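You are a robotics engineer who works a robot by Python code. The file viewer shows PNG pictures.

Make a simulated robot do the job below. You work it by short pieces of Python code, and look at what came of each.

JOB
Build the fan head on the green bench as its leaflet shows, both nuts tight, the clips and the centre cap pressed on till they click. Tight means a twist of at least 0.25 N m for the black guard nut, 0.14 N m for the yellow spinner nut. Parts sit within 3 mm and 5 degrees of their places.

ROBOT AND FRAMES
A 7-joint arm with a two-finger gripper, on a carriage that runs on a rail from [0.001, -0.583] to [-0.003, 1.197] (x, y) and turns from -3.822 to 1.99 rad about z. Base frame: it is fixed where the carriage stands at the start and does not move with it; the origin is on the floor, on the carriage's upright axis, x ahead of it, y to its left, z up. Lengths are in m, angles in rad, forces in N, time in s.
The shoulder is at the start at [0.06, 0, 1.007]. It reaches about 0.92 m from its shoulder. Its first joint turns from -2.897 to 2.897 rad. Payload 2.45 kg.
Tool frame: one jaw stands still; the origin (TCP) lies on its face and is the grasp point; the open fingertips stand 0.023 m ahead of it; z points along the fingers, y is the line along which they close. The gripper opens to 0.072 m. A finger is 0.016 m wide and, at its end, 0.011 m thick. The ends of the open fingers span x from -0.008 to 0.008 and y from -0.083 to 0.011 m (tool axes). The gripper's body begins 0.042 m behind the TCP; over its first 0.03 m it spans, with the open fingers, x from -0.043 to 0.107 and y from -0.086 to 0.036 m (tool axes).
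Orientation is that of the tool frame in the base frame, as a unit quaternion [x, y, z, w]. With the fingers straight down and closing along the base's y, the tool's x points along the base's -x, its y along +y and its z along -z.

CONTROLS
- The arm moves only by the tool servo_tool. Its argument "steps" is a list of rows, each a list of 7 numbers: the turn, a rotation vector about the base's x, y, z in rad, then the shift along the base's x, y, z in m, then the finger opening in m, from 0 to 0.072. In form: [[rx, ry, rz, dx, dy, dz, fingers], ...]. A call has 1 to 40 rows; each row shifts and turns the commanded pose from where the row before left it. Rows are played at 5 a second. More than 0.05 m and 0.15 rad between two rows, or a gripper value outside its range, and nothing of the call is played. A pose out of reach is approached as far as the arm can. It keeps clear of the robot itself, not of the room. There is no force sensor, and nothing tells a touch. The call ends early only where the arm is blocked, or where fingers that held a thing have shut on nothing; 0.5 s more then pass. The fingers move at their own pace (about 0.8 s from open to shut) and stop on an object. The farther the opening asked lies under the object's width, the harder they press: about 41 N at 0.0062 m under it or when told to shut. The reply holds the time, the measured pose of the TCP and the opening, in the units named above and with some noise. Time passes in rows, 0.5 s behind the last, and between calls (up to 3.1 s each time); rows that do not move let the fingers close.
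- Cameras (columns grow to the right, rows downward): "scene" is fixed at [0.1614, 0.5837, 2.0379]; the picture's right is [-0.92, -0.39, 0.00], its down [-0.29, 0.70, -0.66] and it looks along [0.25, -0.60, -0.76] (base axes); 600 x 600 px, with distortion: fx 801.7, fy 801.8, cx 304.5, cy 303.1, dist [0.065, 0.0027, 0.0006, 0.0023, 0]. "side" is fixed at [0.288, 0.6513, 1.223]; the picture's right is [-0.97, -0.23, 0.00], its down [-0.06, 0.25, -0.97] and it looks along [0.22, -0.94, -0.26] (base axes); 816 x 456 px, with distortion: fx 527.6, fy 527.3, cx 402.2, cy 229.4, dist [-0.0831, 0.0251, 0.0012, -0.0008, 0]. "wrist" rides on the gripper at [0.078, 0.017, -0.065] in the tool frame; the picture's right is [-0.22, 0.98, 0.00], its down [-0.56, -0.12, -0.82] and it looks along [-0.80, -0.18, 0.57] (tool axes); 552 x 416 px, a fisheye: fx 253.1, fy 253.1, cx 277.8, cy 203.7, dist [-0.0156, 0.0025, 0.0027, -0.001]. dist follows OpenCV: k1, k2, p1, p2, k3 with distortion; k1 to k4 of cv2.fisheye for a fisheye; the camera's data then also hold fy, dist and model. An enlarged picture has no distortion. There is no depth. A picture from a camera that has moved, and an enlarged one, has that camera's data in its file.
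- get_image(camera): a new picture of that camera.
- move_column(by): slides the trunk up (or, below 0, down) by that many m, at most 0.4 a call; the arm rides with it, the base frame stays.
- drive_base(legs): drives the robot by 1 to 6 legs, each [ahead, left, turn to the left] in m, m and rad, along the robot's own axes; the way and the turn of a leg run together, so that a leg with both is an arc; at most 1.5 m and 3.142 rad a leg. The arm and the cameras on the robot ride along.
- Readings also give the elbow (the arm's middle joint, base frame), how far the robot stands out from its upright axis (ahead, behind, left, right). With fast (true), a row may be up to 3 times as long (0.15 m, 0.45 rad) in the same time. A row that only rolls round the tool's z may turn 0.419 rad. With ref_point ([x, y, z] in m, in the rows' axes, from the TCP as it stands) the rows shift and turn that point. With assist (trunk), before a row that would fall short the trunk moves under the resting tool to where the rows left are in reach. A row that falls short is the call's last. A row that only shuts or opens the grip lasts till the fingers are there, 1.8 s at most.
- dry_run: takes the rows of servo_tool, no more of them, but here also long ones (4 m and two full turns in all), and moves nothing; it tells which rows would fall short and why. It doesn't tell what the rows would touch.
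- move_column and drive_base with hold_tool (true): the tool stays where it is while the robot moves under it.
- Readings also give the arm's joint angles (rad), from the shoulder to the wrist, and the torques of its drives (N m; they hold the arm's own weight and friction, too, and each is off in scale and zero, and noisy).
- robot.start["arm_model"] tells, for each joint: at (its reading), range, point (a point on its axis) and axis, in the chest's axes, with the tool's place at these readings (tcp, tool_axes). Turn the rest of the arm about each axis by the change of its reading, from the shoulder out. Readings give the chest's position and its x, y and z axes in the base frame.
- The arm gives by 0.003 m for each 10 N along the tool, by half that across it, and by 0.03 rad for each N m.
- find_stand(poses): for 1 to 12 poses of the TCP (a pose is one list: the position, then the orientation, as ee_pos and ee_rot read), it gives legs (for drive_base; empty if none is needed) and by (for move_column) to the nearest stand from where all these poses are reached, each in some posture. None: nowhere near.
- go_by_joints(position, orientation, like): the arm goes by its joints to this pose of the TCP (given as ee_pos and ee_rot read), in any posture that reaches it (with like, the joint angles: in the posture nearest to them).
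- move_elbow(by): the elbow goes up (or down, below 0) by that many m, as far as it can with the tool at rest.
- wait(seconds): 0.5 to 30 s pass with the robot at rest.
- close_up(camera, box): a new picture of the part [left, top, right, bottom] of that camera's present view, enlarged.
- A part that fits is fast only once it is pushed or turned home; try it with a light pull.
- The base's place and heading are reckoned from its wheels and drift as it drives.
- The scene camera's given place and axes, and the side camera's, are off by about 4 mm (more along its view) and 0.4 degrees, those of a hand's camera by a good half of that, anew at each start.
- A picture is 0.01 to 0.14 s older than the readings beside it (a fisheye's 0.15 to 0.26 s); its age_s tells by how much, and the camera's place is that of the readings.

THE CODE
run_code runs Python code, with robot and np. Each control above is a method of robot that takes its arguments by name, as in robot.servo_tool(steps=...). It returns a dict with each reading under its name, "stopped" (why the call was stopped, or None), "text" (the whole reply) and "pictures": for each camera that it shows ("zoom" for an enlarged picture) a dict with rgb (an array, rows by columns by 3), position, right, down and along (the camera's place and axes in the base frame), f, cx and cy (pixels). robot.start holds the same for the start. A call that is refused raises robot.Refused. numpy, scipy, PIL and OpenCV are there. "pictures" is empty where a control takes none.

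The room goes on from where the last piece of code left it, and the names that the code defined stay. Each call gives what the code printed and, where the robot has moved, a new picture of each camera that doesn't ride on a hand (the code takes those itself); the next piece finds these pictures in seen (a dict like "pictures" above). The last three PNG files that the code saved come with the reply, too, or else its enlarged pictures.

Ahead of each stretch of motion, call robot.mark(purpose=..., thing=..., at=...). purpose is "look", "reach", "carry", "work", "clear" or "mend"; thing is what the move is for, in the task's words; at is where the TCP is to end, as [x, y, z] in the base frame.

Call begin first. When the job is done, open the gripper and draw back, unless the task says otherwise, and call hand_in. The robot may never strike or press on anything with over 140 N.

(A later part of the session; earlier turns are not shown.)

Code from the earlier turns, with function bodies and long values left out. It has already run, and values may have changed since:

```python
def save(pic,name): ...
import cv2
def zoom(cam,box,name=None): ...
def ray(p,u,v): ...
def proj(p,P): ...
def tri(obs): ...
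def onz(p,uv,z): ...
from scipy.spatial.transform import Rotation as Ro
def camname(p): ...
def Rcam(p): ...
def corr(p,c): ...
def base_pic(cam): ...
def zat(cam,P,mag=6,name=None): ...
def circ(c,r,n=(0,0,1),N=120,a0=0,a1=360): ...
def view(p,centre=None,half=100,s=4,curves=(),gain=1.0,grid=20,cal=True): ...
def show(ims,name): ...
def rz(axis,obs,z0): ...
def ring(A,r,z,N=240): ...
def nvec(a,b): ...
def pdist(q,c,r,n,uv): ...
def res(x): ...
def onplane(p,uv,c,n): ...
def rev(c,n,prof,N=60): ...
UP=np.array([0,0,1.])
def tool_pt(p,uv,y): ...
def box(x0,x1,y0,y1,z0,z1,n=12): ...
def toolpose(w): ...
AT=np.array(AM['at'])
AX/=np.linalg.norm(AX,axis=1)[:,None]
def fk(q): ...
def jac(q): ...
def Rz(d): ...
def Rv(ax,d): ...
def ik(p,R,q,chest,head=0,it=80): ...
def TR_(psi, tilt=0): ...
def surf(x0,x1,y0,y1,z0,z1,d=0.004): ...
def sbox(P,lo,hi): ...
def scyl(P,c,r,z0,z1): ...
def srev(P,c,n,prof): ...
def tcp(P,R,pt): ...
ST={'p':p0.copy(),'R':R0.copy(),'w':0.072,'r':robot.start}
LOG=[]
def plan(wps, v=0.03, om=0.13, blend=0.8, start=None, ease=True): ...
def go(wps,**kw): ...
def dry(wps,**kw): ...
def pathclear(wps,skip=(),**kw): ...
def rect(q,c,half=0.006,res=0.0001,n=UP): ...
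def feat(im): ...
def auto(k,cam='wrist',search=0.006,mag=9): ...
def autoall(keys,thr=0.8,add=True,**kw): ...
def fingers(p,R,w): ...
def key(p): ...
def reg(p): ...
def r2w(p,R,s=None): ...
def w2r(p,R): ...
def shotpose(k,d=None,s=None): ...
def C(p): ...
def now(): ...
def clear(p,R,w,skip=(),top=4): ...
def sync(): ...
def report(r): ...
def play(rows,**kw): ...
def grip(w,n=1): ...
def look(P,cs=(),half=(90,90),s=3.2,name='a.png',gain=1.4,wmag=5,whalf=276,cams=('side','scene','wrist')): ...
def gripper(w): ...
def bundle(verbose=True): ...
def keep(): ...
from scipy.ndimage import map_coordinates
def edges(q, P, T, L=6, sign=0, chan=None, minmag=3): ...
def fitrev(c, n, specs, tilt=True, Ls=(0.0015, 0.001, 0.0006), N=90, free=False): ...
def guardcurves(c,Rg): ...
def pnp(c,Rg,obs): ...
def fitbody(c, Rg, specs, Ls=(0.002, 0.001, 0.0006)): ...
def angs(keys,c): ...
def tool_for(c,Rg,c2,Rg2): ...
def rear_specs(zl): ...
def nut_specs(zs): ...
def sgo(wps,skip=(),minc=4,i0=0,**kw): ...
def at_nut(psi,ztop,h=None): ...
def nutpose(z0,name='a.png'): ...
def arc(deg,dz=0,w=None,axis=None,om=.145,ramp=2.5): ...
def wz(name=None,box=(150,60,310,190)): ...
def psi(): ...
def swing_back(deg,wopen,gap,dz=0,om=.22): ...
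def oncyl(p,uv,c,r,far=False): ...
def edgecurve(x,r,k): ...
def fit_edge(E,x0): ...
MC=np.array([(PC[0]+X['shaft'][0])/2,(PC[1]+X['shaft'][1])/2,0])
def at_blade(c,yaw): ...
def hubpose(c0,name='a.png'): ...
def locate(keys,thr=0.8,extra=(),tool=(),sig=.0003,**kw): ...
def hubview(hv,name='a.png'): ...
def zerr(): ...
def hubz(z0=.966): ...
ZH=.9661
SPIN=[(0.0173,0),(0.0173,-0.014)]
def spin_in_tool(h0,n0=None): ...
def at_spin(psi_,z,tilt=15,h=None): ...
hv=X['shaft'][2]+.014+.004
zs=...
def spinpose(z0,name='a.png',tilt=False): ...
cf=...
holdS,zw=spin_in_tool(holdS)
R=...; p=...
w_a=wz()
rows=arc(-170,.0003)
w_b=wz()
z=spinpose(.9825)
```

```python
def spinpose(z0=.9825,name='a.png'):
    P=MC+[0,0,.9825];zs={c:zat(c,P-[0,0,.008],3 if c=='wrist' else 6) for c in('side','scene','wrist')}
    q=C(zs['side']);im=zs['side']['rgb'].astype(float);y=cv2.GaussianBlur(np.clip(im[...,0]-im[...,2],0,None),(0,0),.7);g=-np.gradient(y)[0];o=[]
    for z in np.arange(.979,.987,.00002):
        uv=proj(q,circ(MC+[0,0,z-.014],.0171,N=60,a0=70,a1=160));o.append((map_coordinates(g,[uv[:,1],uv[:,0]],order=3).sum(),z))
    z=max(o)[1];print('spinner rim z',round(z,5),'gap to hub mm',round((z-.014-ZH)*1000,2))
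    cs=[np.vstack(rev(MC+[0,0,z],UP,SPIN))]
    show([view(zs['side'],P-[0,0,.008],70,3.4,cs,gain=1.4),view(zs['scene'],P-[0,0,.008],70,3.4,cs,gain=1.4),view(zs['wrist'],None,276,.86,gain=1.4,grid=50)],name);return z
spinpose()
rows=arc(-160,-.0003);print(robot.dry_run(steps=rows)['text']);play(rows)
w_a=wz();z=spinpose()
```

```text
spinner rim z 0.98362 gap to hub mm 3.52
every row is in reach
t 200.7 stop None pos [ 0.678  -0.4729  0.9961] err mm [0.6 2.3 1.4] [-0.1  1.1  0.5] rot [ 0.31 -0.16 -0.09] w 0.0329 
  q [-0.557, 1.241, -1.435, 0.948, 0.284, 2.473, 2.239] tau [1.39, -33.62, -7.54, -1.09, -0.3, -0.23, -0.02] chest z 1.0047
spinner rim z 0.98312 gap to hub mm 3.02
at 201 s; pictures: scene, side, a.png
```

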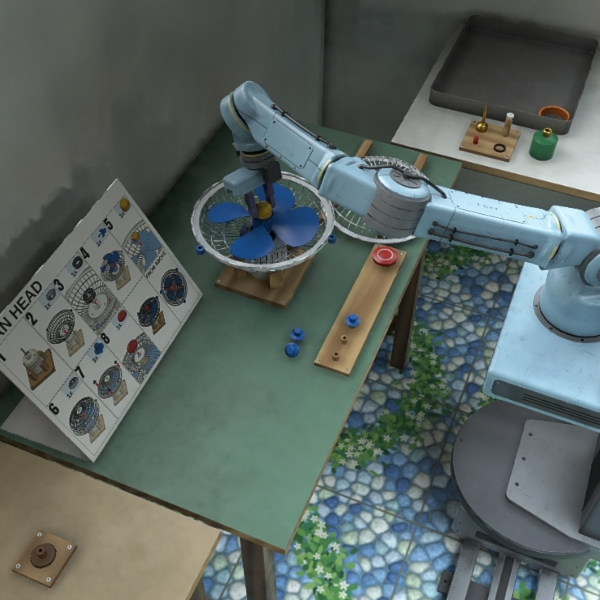

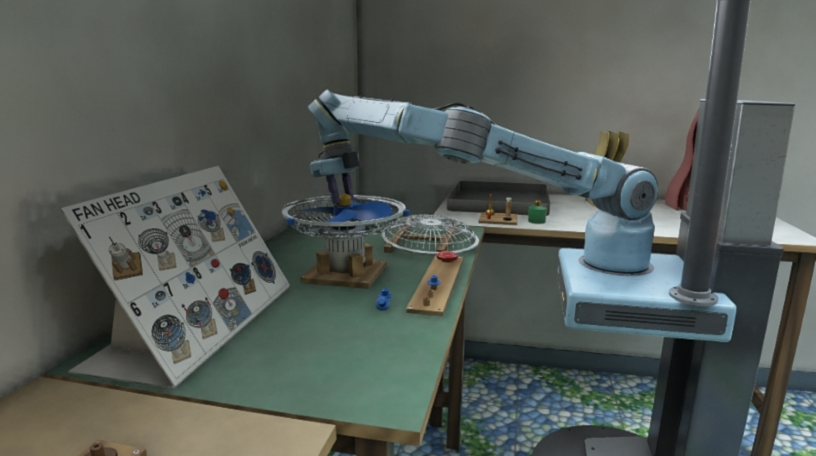

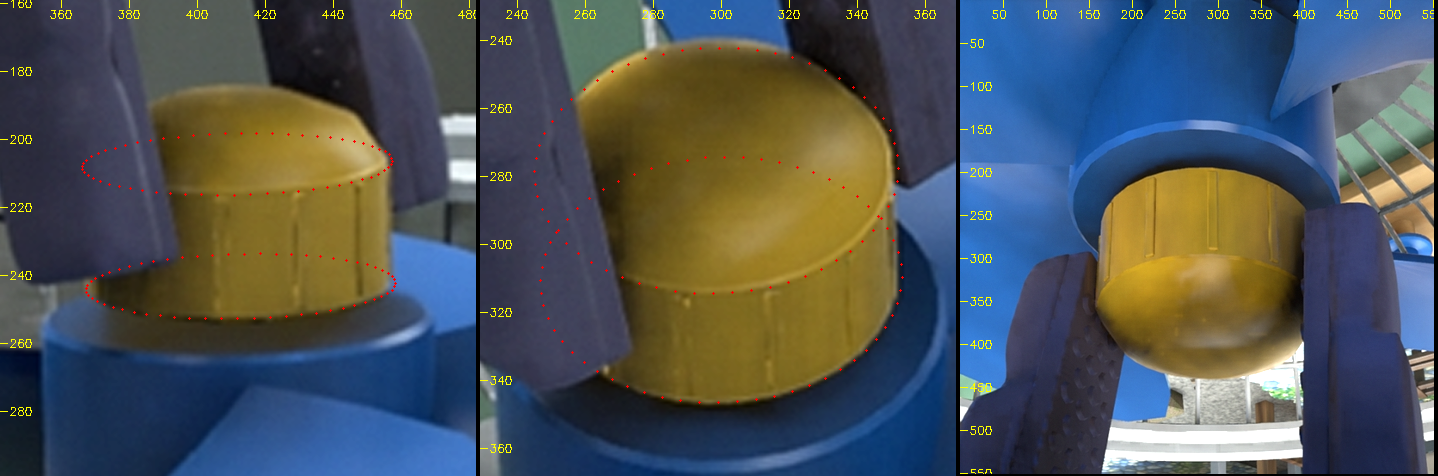

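```python
def rows_from(poses,w):
    P=[(ST['p'],ST['R'])]+poses
    return [list(map(float,np.r_[Ro.from_matrix(b[1]@a[1].T).as_rotvec(),b[0]-a[0],w])) for a,b in zip(P[:-1],P[1:])]
hV=np.array([-.0003,-.0166,.0142]);gap=np.array([0,-.0045,0])
n=33;i=np.arange(n)+.5;v=np.minimum(1,np.minimum(i,n-i)/3);s=np.r_[0,np.cumsum(v)/v.sum()]
poses=[at_spin(-115+370*t,.9827,15*max(0,1-2*t),holdS*(1-t)+hV*t+gap) for t in s]
rows=grip(.043)+rows_from(poses,.043);print(robot.dry_run(steps=rows)['text'])
play(rows,fast=True);z=spinpose()
play(plan([(*at_spin(255,.9827,0,hV),None,.003)],blend=.4)[0]+grip(.0305))
w_a=wz()
play(arc(-185,-.0006));z=spinpose();play(arc(-185,-.0006));w_b=wz();z=spinpose()
show([view(w,None,276,1.2,gain=1.5,grid=50) for w in(w_a,w_b)],'b.png')
```

```text
every row is in reach
t 208.4 stop None pos [ 0.6766 -0.477   0.998 ] err mm [0.9 0.3 0.5] [1.4 0.2 1.1] rot [ 0.28 -0.02 -0.22] w 0.0428 
  q [-0.056, 0.778, 0.204, 1.203, -0.546, 1.389, -3.009] tau [0.3, -31.85, 0.41, -5.96, 0.24, -0.18, 0.04] chest z 1.0066
spinner rim z 0.9831 gap to hub mm 3.0
t 210.0 stop None pos [ 0.677  -0.4725  0.9966] err mm [ 2.4 -0.  -0.3] [ 0.7  0.4 -0.3] rot [ 0.17  0.06 -0.1 ] w 0.0331 
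  q [-0.028, 0.789, 0.274, 1.192, -0.604, 1.403, -2.972] tau [1.53, -31.95, 0.08, -6.06, -0.28, -0.44, 0.02] chest z 1.0061
t 215.3 stop None pos [ 0.6866 -0.4406  0.9959] err mm [ 1.2  0.7 -0.6] [ 0.8  0.5 -0.4] rot [-0.02  0.06 -0.17] w 0.0331 
  q [-0.443, 0.862, -0.48, 1.103, -0.056, 1.494, -0.082] tau [0.93, -34.87, -4.37, -5.44, -0.38, -0.25, 0.06] chest z 1.0066
spinner rim z 0.98252 gap to hub mm 2.42
t 220.5 stop None pos [ 0.6738 -0.471   0.9958] err mm [ 1.3  0.9 -0.6] [0.1 0.9 0.1] rot [ 0.11 -0.12 -0.2 ] w 0.0331 
  q [-0.716, 1.134, -1.356, 1.216, 0.501, 1.862, 2.548] tau [1.08, -34.74, -9.76, -2.47, -0.31, -0.11, 0.09] chest z 1.0063
spinner rim z 0.98178 gap to hub mm 1.68
at 221 s; pictures: scene, side, a.png, b.png
```

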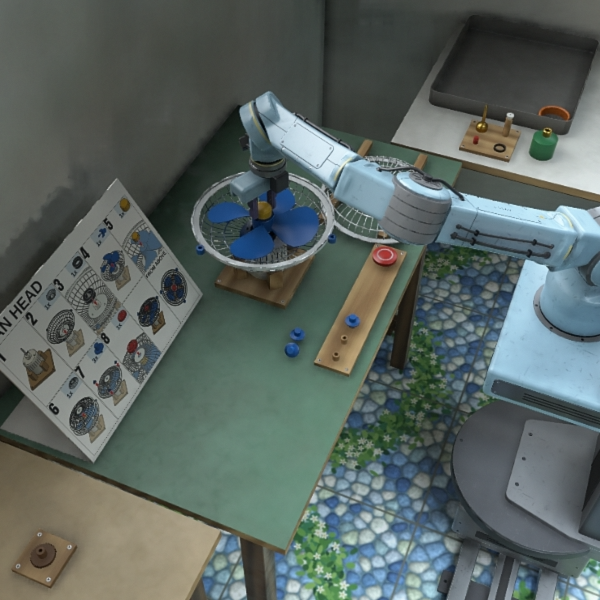

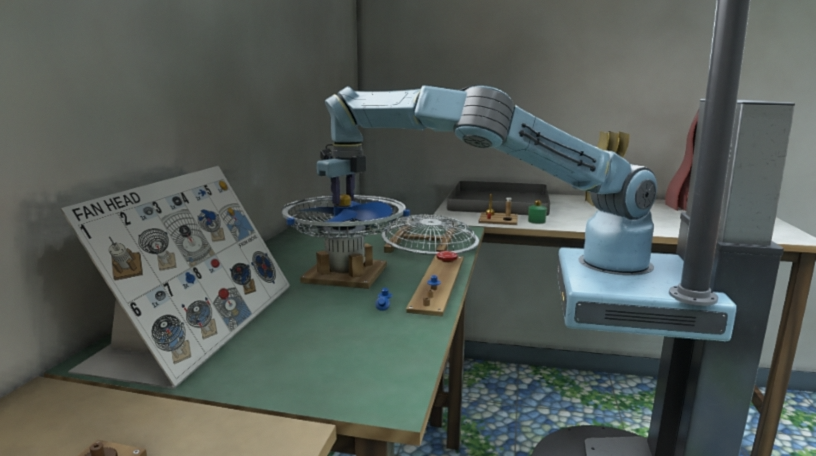

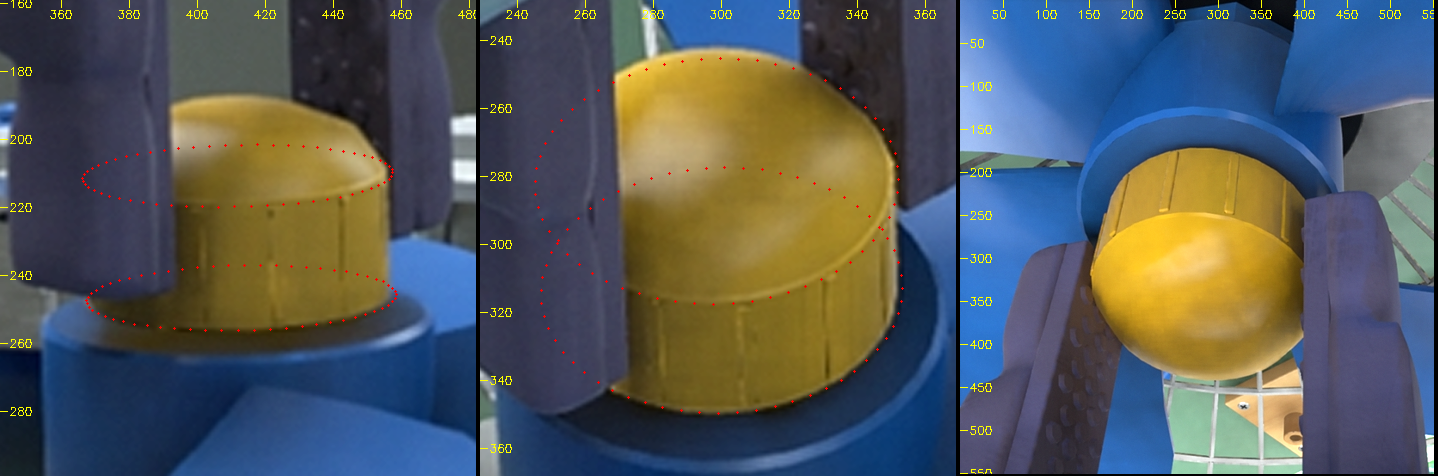

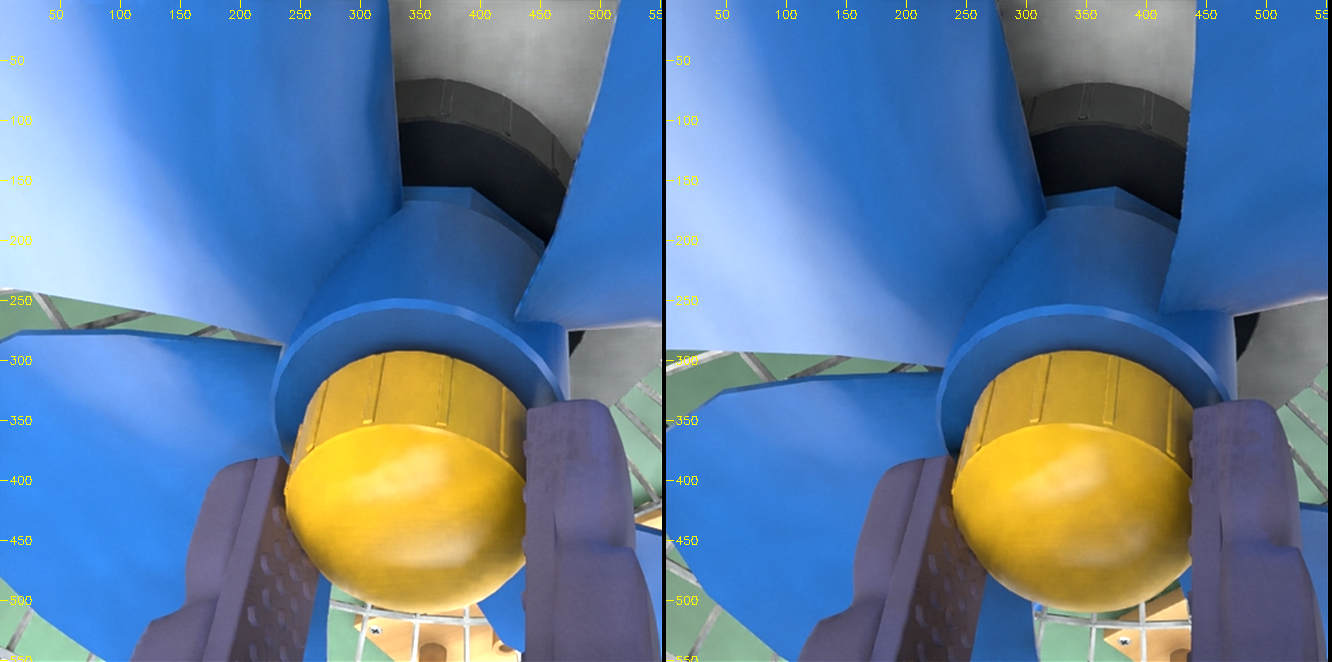

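```python
print(ST['r']["joints allow a turn about the tool's z of"])
play(arc(-25,-.0001))
play(swing_back(395,.043,.0045),fast=True)
play(plan([(*at_spin(255,.9818,0,hV),None,.003)],blend=.4)[0]+grip(.0305))
w_a=wz()
play(arc(-270,-.0009));z=spinpose();play(arc(-80,-.0003));w_b=wz();z=spinpose()
show([view(w,None,276,1.2,gain=1.5,grid=50) for w in(w_a,w_b)],'b.png')
```

```text
[1.222, -6.283]
t 222.0 stop None pos [ 0.6689 -0.4664  0.9953] err mm [ 0.6  1.7 -0.7] [ 1.1  1.3 -0.3] rot [ 0.19  0.26 -0.15] w 0.0331 
  q [-0.745, 1.234, -1.539, 1.234, 0.562, 2.037, 2.841] tau [1.66, -35.65, -10.53, -2.05, 0.19, -0.41, 0.18] chest z 1.0058
37 every row is in reach
t 230.0 stop None pos [ 0.6757 -0.4769  0.9979] err mm [ 1.2 -0.4  2.3] [0.5 0.3 2.3] rot [ 0.32 -0.   -0.24] w 0.0434 
  q [-0.028, 0.778, 0.255, 1.206, -0.583, 1.393, -2.985] tau [0.05, -31.6, 1.33, -6.16, 0.16, -0.06, 0.04] chest z 1.0061
t 231.7 stop None pos [ 0.6769 -0.4722  0.9975] err mm [1.2 1.  1.3] [0.6 0.7 1.5] rot [ 0.28 -0.02 -0.29] w 0.0332 
  q [-0.037, 0.785, 0.255, 1.196, -0.585, 1.398, -2.979] tau [1.97, -30.99, 1.12, -5.74, -0.3, -0.2, -0.02] chest z 1.0061
t 239.0 stop None pos [ 0.6982 -0.4601  0.9967] err mm [0.5 1.5 2.7] [1.7 0.7 1.6] rot [ 0.16  0.18 -0.26] w 0.0327 
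  q [-0.565, 0.995, -0.923, 1.059, 0.244, 1.676, 1.114] tau [1.47, -32.75, -6.44, -2.78, -0.44, -0.36, -0.03] chest z 1.0066
spinner rim z 0.98076 gap to hub mm 0.66
t 241.8 stop None pos [ 0.6794 -0.4719  0.9974] err mm [0.8 0.1 1.5] [0.2 1.4 2.6] rot [ 0.29 -0.16  0.  ] w 0.0333 
  q [-0.691, 1.117, -1.312, 1.183, 0.478, 1.847, 2.227] tau [1.84, -33.6, -9.35, -3.15, -0.12, -0.22, 0.28] chest z 1.0063
spinner rim z 0.98056 gap to hub mm 0.46
at 242 s; pictures: scene, side, a.png, b.png
```

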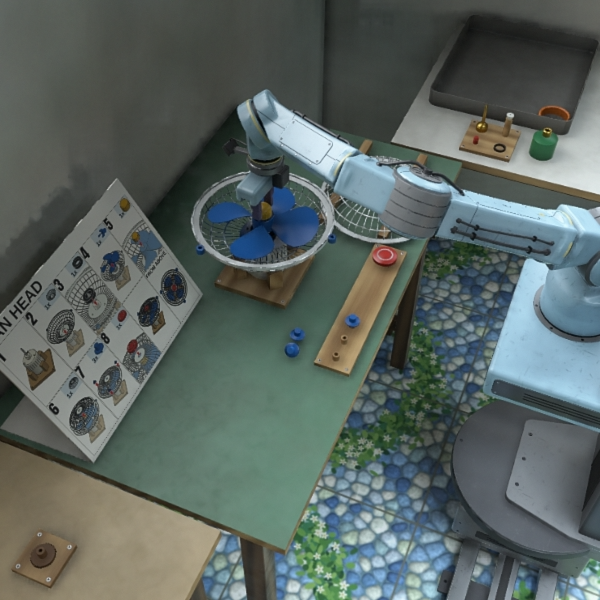

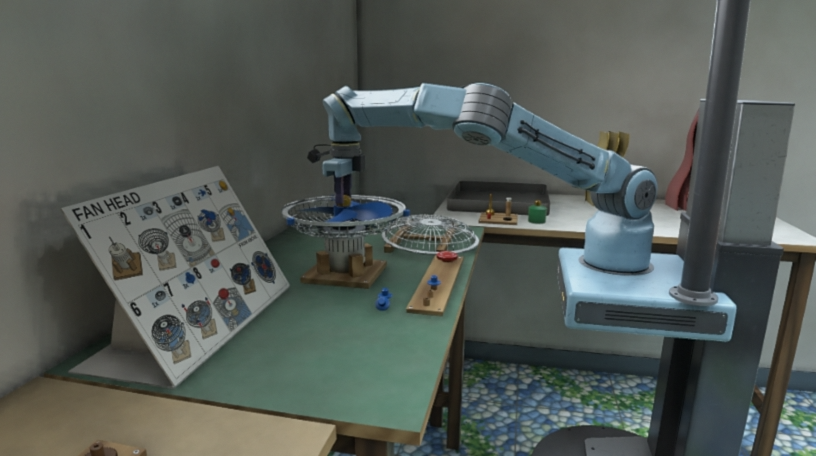

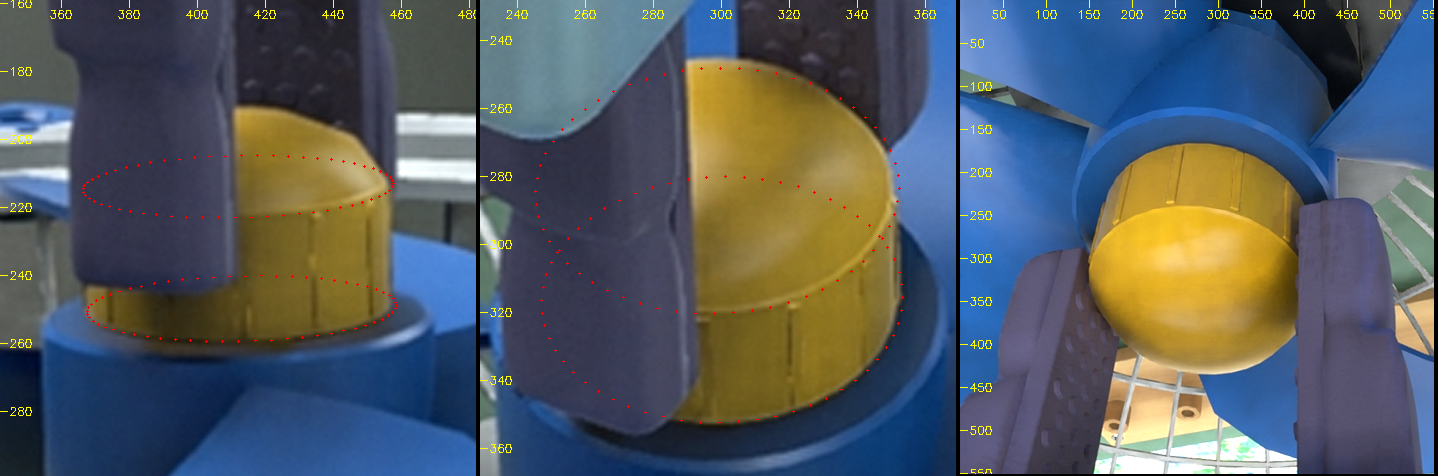

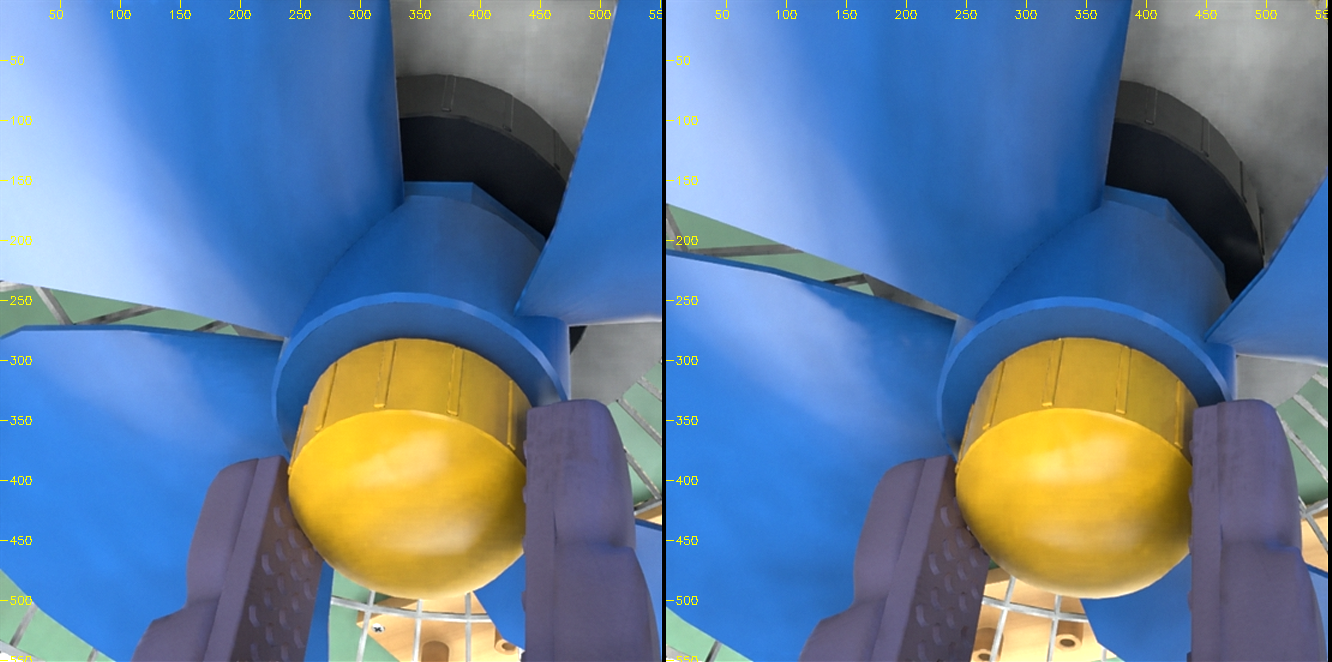

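```python
def taus(n=4):
    T=[ST['r']['joint torques']]+[robot.wait(seconds=.5)['joint torques'] for _ in range(n)];print('tau mean',np.round(np.mean(T,0),2),'j7',[t[6] for t in T]);return np.mean(T,0)
taus(3)
play(arc(-12,0,om=.06,ramp=1));w_a=wz();taus(3);z=spinpose()
show([view(w,None,276,1.2,gain=1.5,grid=50) for w in(w_b,w_a)],'b.png')
```

```text
tau mean [  1.76 -33.62  -8.96  -2.9   -0.13  -0.28   0.23] j7 [0.28, 0.25, 0.18, 0.22]
t 244.6 stop None pos [ 0.6765 -0.4724  0.9979] err mm [1.9 2.  2. ] [0.7 0.4 3.1] rot [ 0.23 -0.32 -0.01] w 0.0328 
  q [-0.71, 1.141, -1.37, 1.203, 0.506, 1.881, 2.398] tau [2.17, -32.41, -8.73, -1.78, -0.53, -0.65, 0.09] chest z 1.0063
tau mean [  2.44 -32.56  -8.78  -1.79  -0.53  -0.62   0.06] j7 [0.09, 0.07, 0.07, 0.02]
spinner rim z 0.98058 gap to hub mm 0.48
at 246 s; pictures: scene, side, a.png, b.png
```

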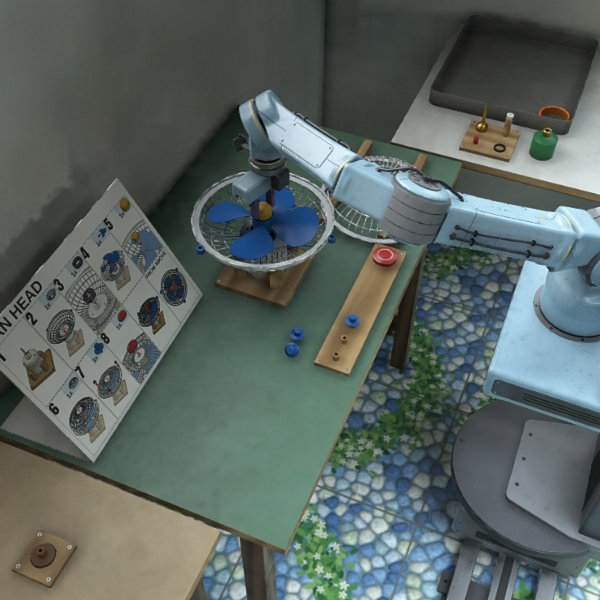

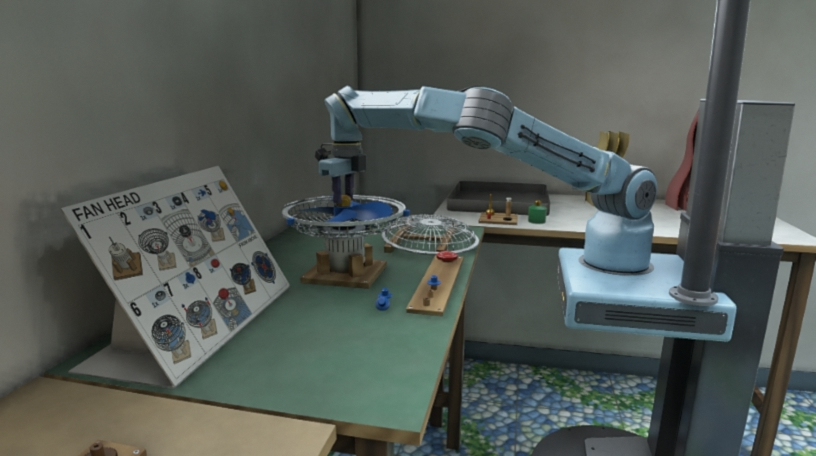

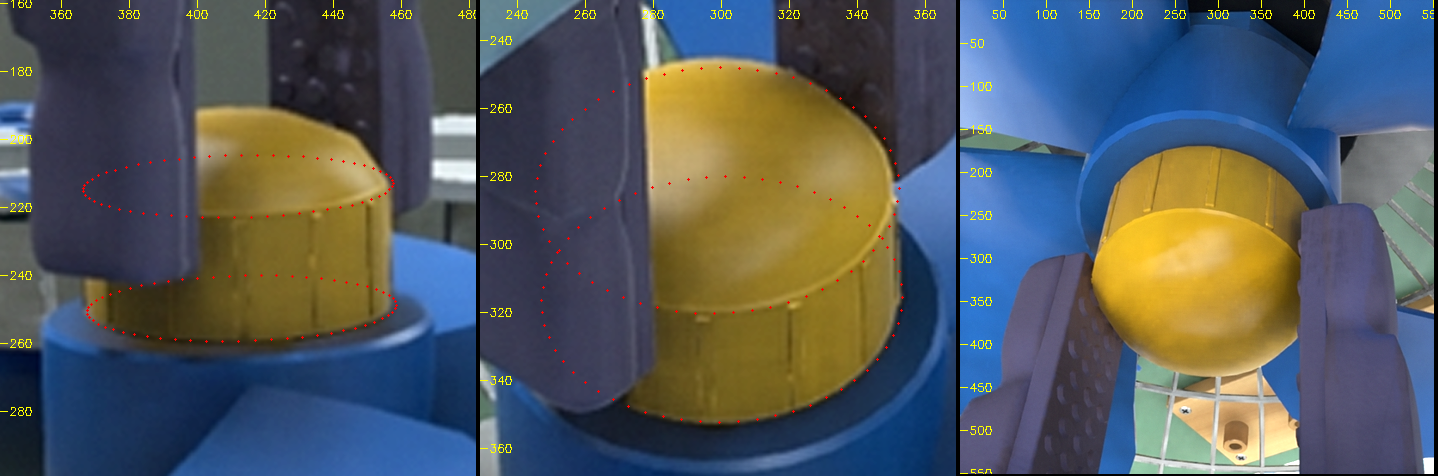

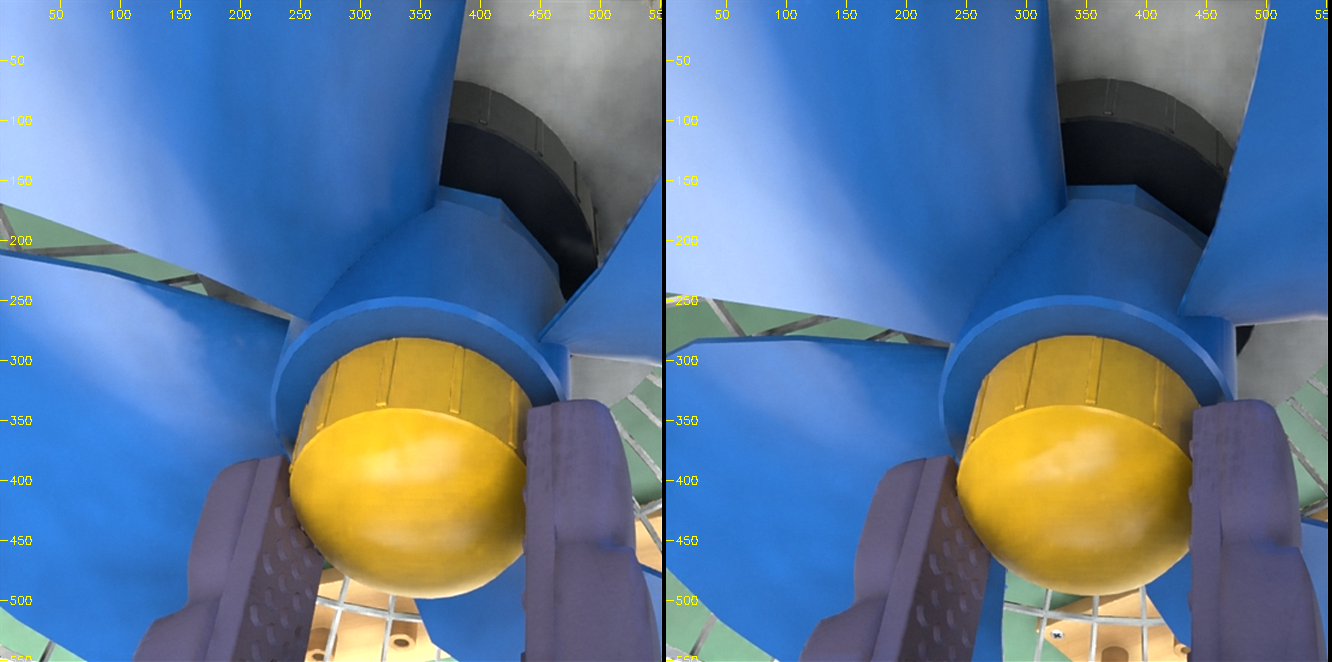

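```python
play([[0,0,0,.0003,.0006,.0008,.0275]]+grip(.0275))
play(arc(-2.5,0,om=.02,ramp=1));w_b=wz();taus(2);z=spinpose()
show([view(w,None,276,1.2,gain=1.5,grid=50) for w in(w_a,w_b)],'b.png')
```

```text
t 246.6 stop None pos [ 0.6762 -0.4713  0.9975] err mm [1.7 1.6 1.2] [0.1 0.8 1.9] rot [ 0.44  0.2  -0.33] w 0.0324 
  q [-0.707, 1.141, -1.367, 1.197, 0.499, 1.89, 2.402] tau [2.06, -32.93, -9.11, -2.24, -0.67, -0.32, 0.07] chest z 1.0062
t 247.6 stop None pos [ 0.6763 -0.4708  0.9979] err mm [1.1 1.  2.4] [0.9 1.2 2.3] rot [0.29 0.19 0.05] w 0.0324 
  q [-0.709, 1.145, -1.375, 1.197, 0.499, 1.899, 2.431] tau [1.92, -32.95, -10.09, -2.02, -0.41, -0.4, 0.19] chest z 1.0063
tau mean [  2.34 -33.15  -9.24  -1.77  -0.43  -0.51   0.15] j7 [0.19, 0.13, 0.14]
spinner rim z 0.98058 gap to hub mm 0.48
at 249 s; pictures: scene, side, a.png, b.png
```

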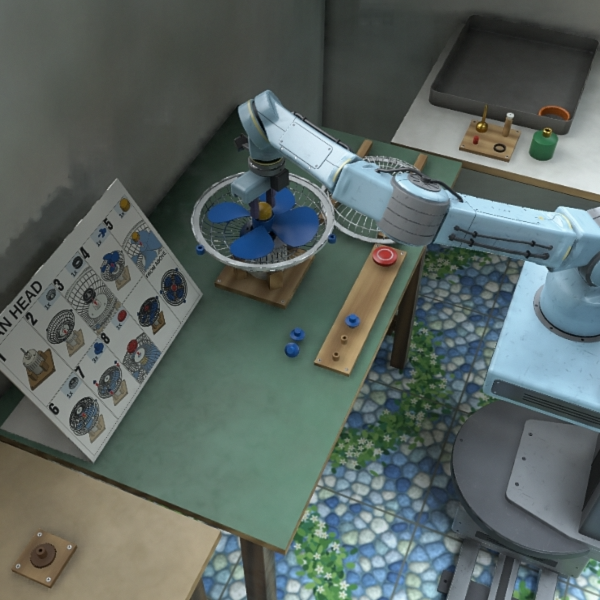

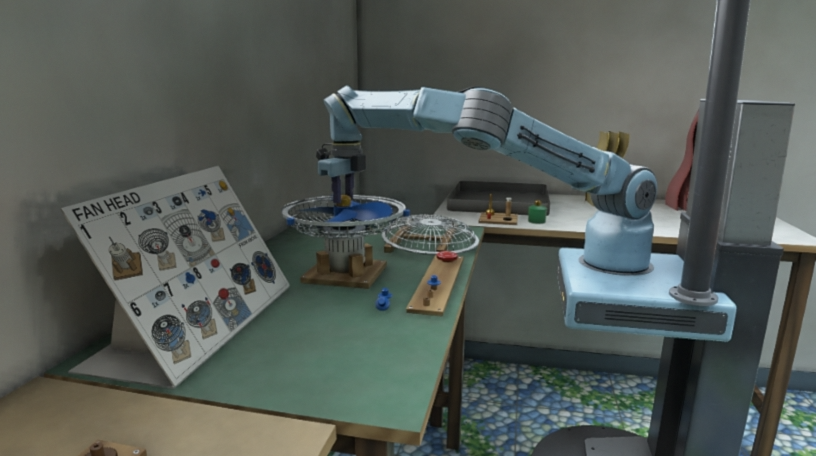

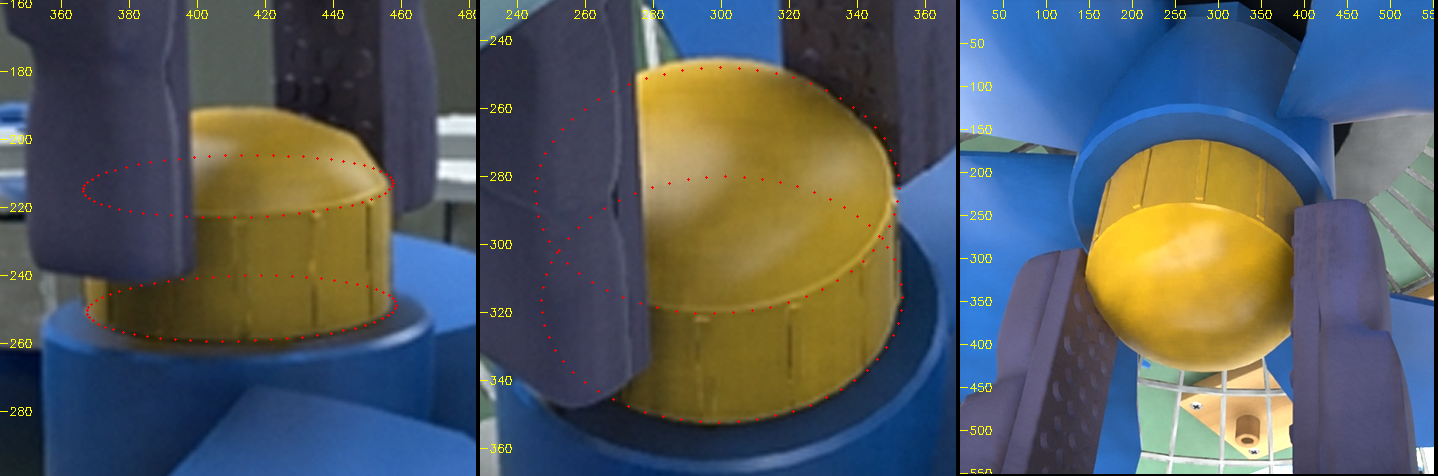

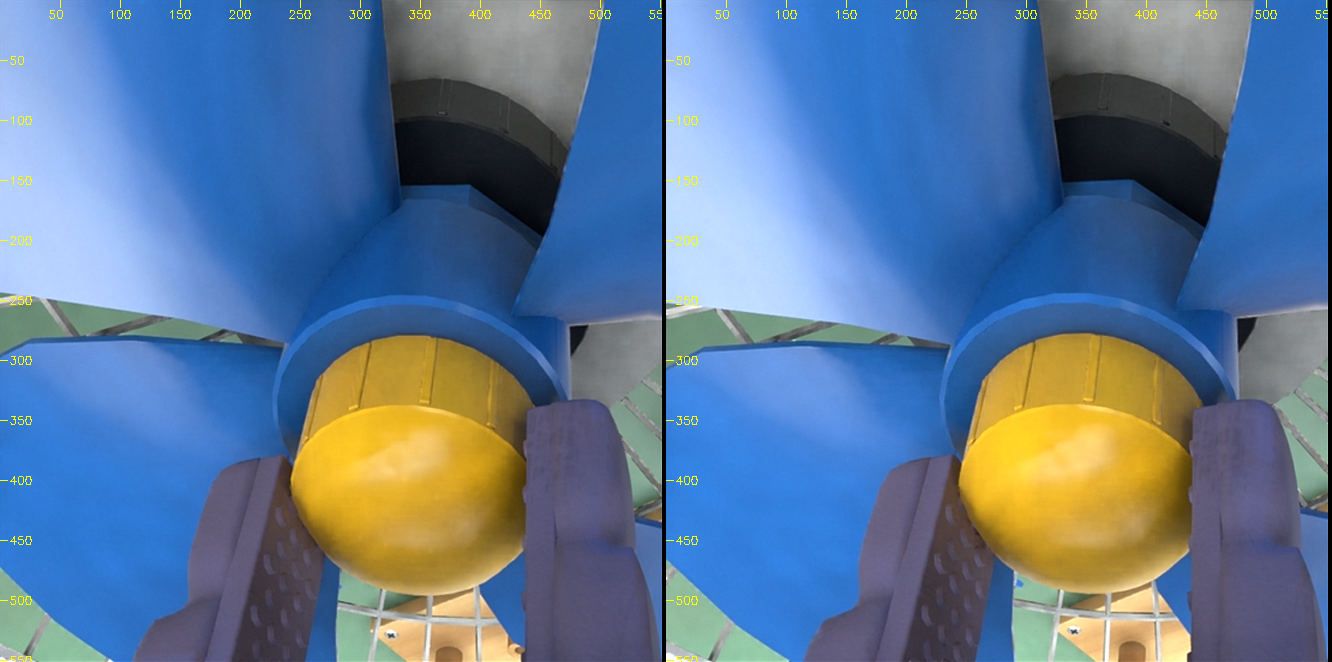

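```python
def regress(q):
    R=np.eye(3);t=np.zeros(3);Rs=[];axs=[]
    for i in range(7):
        axs.append(R@AX[i]);Ri=Ro.from_rotvec(AX[i]*(q[i]-AT[i])).as_matrix();R=R@Ri;Rs.append(R)
    Y=np.zeros((7,28))
    for j in range(7):
        for l in range(j,7): Y[j,3*l:3*l+3]=np.cross(UP,axs[j])@Rs[l]
        Y[j,21+j]=1
    return Y
def isfree(t): return t<58.5 or 75<t<88.5 or t in(109.0,129.0,208.4,230.0) or 143<t<151 or 169.5<t<187
FL=[l[-1] for l in LOG if isfree(l[-1]['time'])];SW=np.array([.45,.7,.45,.4,.12,.12,.07])
A=np.vstack([regress(l['joint angles'])/SW[:,None] for l in FL]);b=np.concatenate([np.array(l['joint torques'])/SW for l in FL])
TH=np.linalg.solve(A.T@A+1e-3*np.eye(28),A.T@b);print(len(FL),np.round(((A@TH-b).reshape(-1,7)*SW).std(0),2),np.round(TH[21:],2))
def wrench(l,tau=None,at=None):
    q=l['joint angles'];tau=np.array(l['joint torques'] if tau is None else tau)-regress(q)@TH;J=jac(q)
    d=np.zeros(3) if at is None else np.array(at)-l['ee_pos'];Jv=J[:3]+np.cross(J[3:].T,d).T;A=np.vstack([Jv,J[3:]]).T/SW[:,None]
    w=np.linalg.solve(A.T@A+np.diag(1/np.array([15,15,30,.5,.5,2])**2),A.T@(tau/SW));return np.round(w[:3],1),np.round(w[3:],2)
for l in LOG:
    l=l[-1]
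    if l['time'] in(121.3,137.7,141.4): print(l['time'],wrench(l,at=MC+[0,0,.92]))
    if l['time']>205 or l['time'] in(164.5,165.7,166.6,167.9): print(l['time'],wrench(l,at=MC+[0,0,.975]))
print(wrench(ST['r'],[2.34,-33.15,-9.24,-1.77,-.43,-.51,.15],MC+[0,0,.975]))
```

```text
41 [0.33 0.83 0.38 0.43 0.08 0.09 0.06] [ 0.49 -6.19 -0.3   1.46  0.12 -0.16  0.02]
121.3 (array([-2.1, -2. ,  2.5]), array([ 0.08, -0.13,  0.06]))
137.7 (array([-3. , -2.7,  4.6]), array([ 0.11, -0.28, -0.01]))
141.4 (array([-0.3, -0.8,  0.5]), array([-0.24,  0.17, -0.54]))
164.5 (array([-1. ,  2.3, -6. ]), array([-0.1 ,  0.49, -0.24]))
165.7 (array([ 2.4,  1.3, -7.7]), array([-0.04,  0.95, -0.47]))
166.6 (array([  2.1,   1.6, -10.6]), array([-0.06,  1.03, -0.48]))
167.9 (array([ 0.4,  0.6, -2.6]), array([-0.1 ,  0.45, -0.43]))
208.4 (array([-2.2, -0.5,  0.9]), array([ 0.05, -0.44, -0.06]))
210.0 (array([-1.4, -2.3,  0.7]), array([-0.07, -0.51, -0.02]))
215.3 (array([-4.4, -2. ,  3.4]), array([ 0.09, -0.81,  0.02]))
220.5 (array([-1.9, -1.2,  5.7]), array([-0.29,  0.11, -0.09]))
222.0 (array([ 3.7, -0.8,  6. ]), array([-0.26,  0.32, -0.11]))
230.0 (array([-1.8,  0.2,  1.5]), array([-0.18, -0.24, -0.06]))
231.7 (array([-1.9, -2.3,  0.3]), array([-0.07, -0.34,  0.03]))
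239.0 (array([-3.5, -2.8, -0.6]), array([-0.02, -0.65, -0.  ]))
241.8 (array([ 2.2, -1.3,  4.2]), array([-0.32,  0.35, -0.22]))
244.6 (array([ 0.5, -2.5,  0.8]), array([-0.39,  0.11, -0.05]))
246.6 (array([ 0. , -2.2,  3. ]), array([-0.4 ,  0.5 , -0.04]))
247.6 (array([ 0.1, -2.2,  3.4]), array([-0.36,  0.11, -0.17]))
(array([ 0.4, -2.7,  2.2]), array([-0.26,  0.11, -0.11]))
at 249 s; pictures: none, as the robot has not moved
```

```python
sA=zat('side',MC+[0,0,.9745])
play(arc(-7,0,om=.04,ramp=1));w_a=wz();T=taus(2);print(wrench(ST['r'],T,MC+[0,0,.975]));sB=zat('side',MC+[0,0,.9745])
show([view(w,(350,370),130,2,gain=1.5,grid=50) for w in(w_b,w_a)],'b.png');show([view(w,MC+[0,0,.9745],55,5,gain=1.5,grid=10) for w in(sA,sB)],'a.png')
```

```text
t 249.8 stop None pos [ 0.6751 -0.4709  0.9979] err mm [0.  0.6 2.5] [1.4 0.3 2.3] rot [0.29 0.05 0.39] w 0.0319 
  q [-0.717, 1.161, -1.407, 1.206, 0.515, 1.922, 2.525] tau [2.2, -33.36, -9.87, -1.58, -0.55, -0.54, 0.36] chest z 1.0063
tau mean [  2.15 -33.21  -9.49  -1.82  -0.28  -0.62   0.33] j7 [0.36, 0.28, 0.34]
(array([ 1.7, -2. ,  2.1]), array([-0.43,  0.03, -0.26]))
at 251 s; pictures: scene, side, b.png, a.png
```

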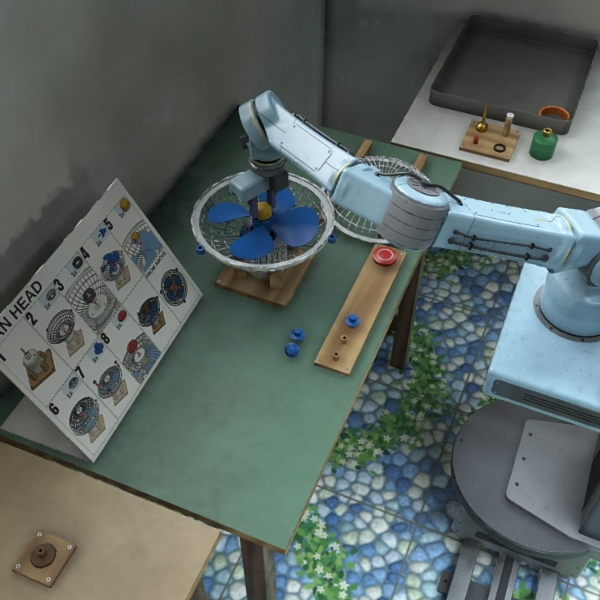

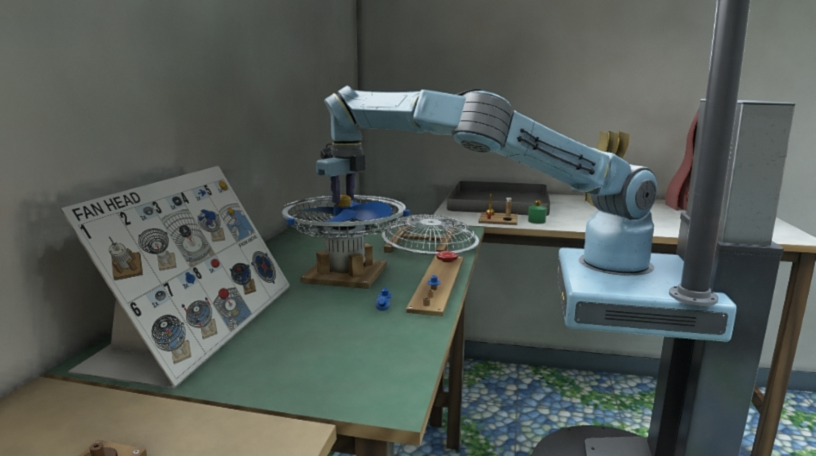

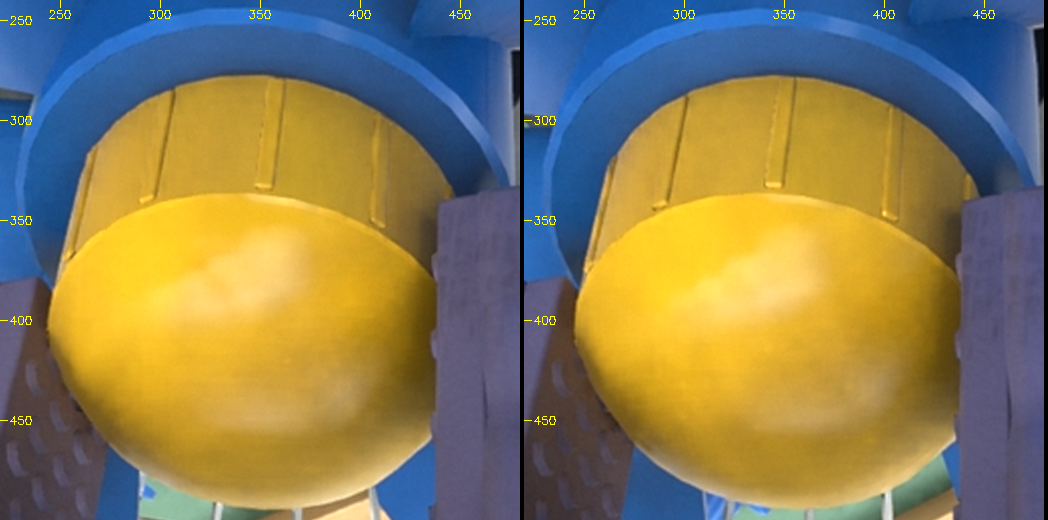

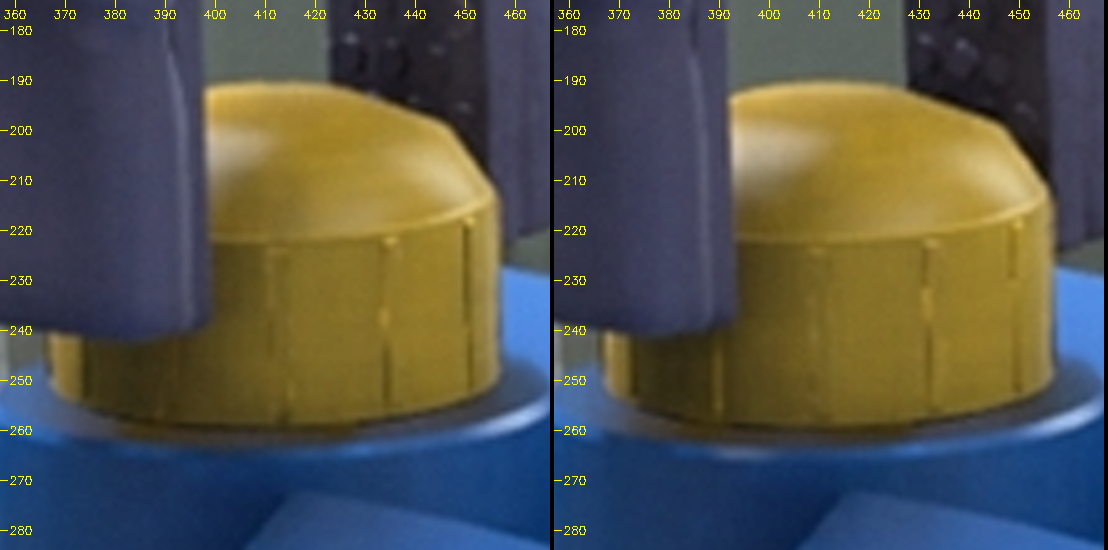

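```python
play(arc(-4,0,om=.03,ramp=1));T=taus(2);print(wrench(ST['r'],T,MC+[0,0,.975]));sA=zat('side',MC+[0,0,.9745])
show([view(w,MC+[0,0,.9745],55,5,gain=1.5,grid=10) for w in(sB,sA)],'a.png')
```

```text
t 251.7 stop None pos [ 0.6731 -0.47    0.9977] err mm [ 1.7 -0.   2.5] [0.4 0.7 2.1] rot [0.16 0.16 0.29] w 0.0319 
  q [-0.723, 1.169, -1.426, 1.208, 0.518, 1.936, 2.585] tau [2.31, -33.34, -9.76, -1.92, -0.02, -0.76, 0.36] chest z 1.0063
tau mean [  2.2  -33.1   -9.29  -2.09  -0.12  -0.6    0.41] j7 [0.36, 0.44, 0.44]
(array([ 3.6, -1.5,  1.9]), array([-0.43,  0.18, -0.32]))
at 253 s; pictures: scene, side, a.png
```

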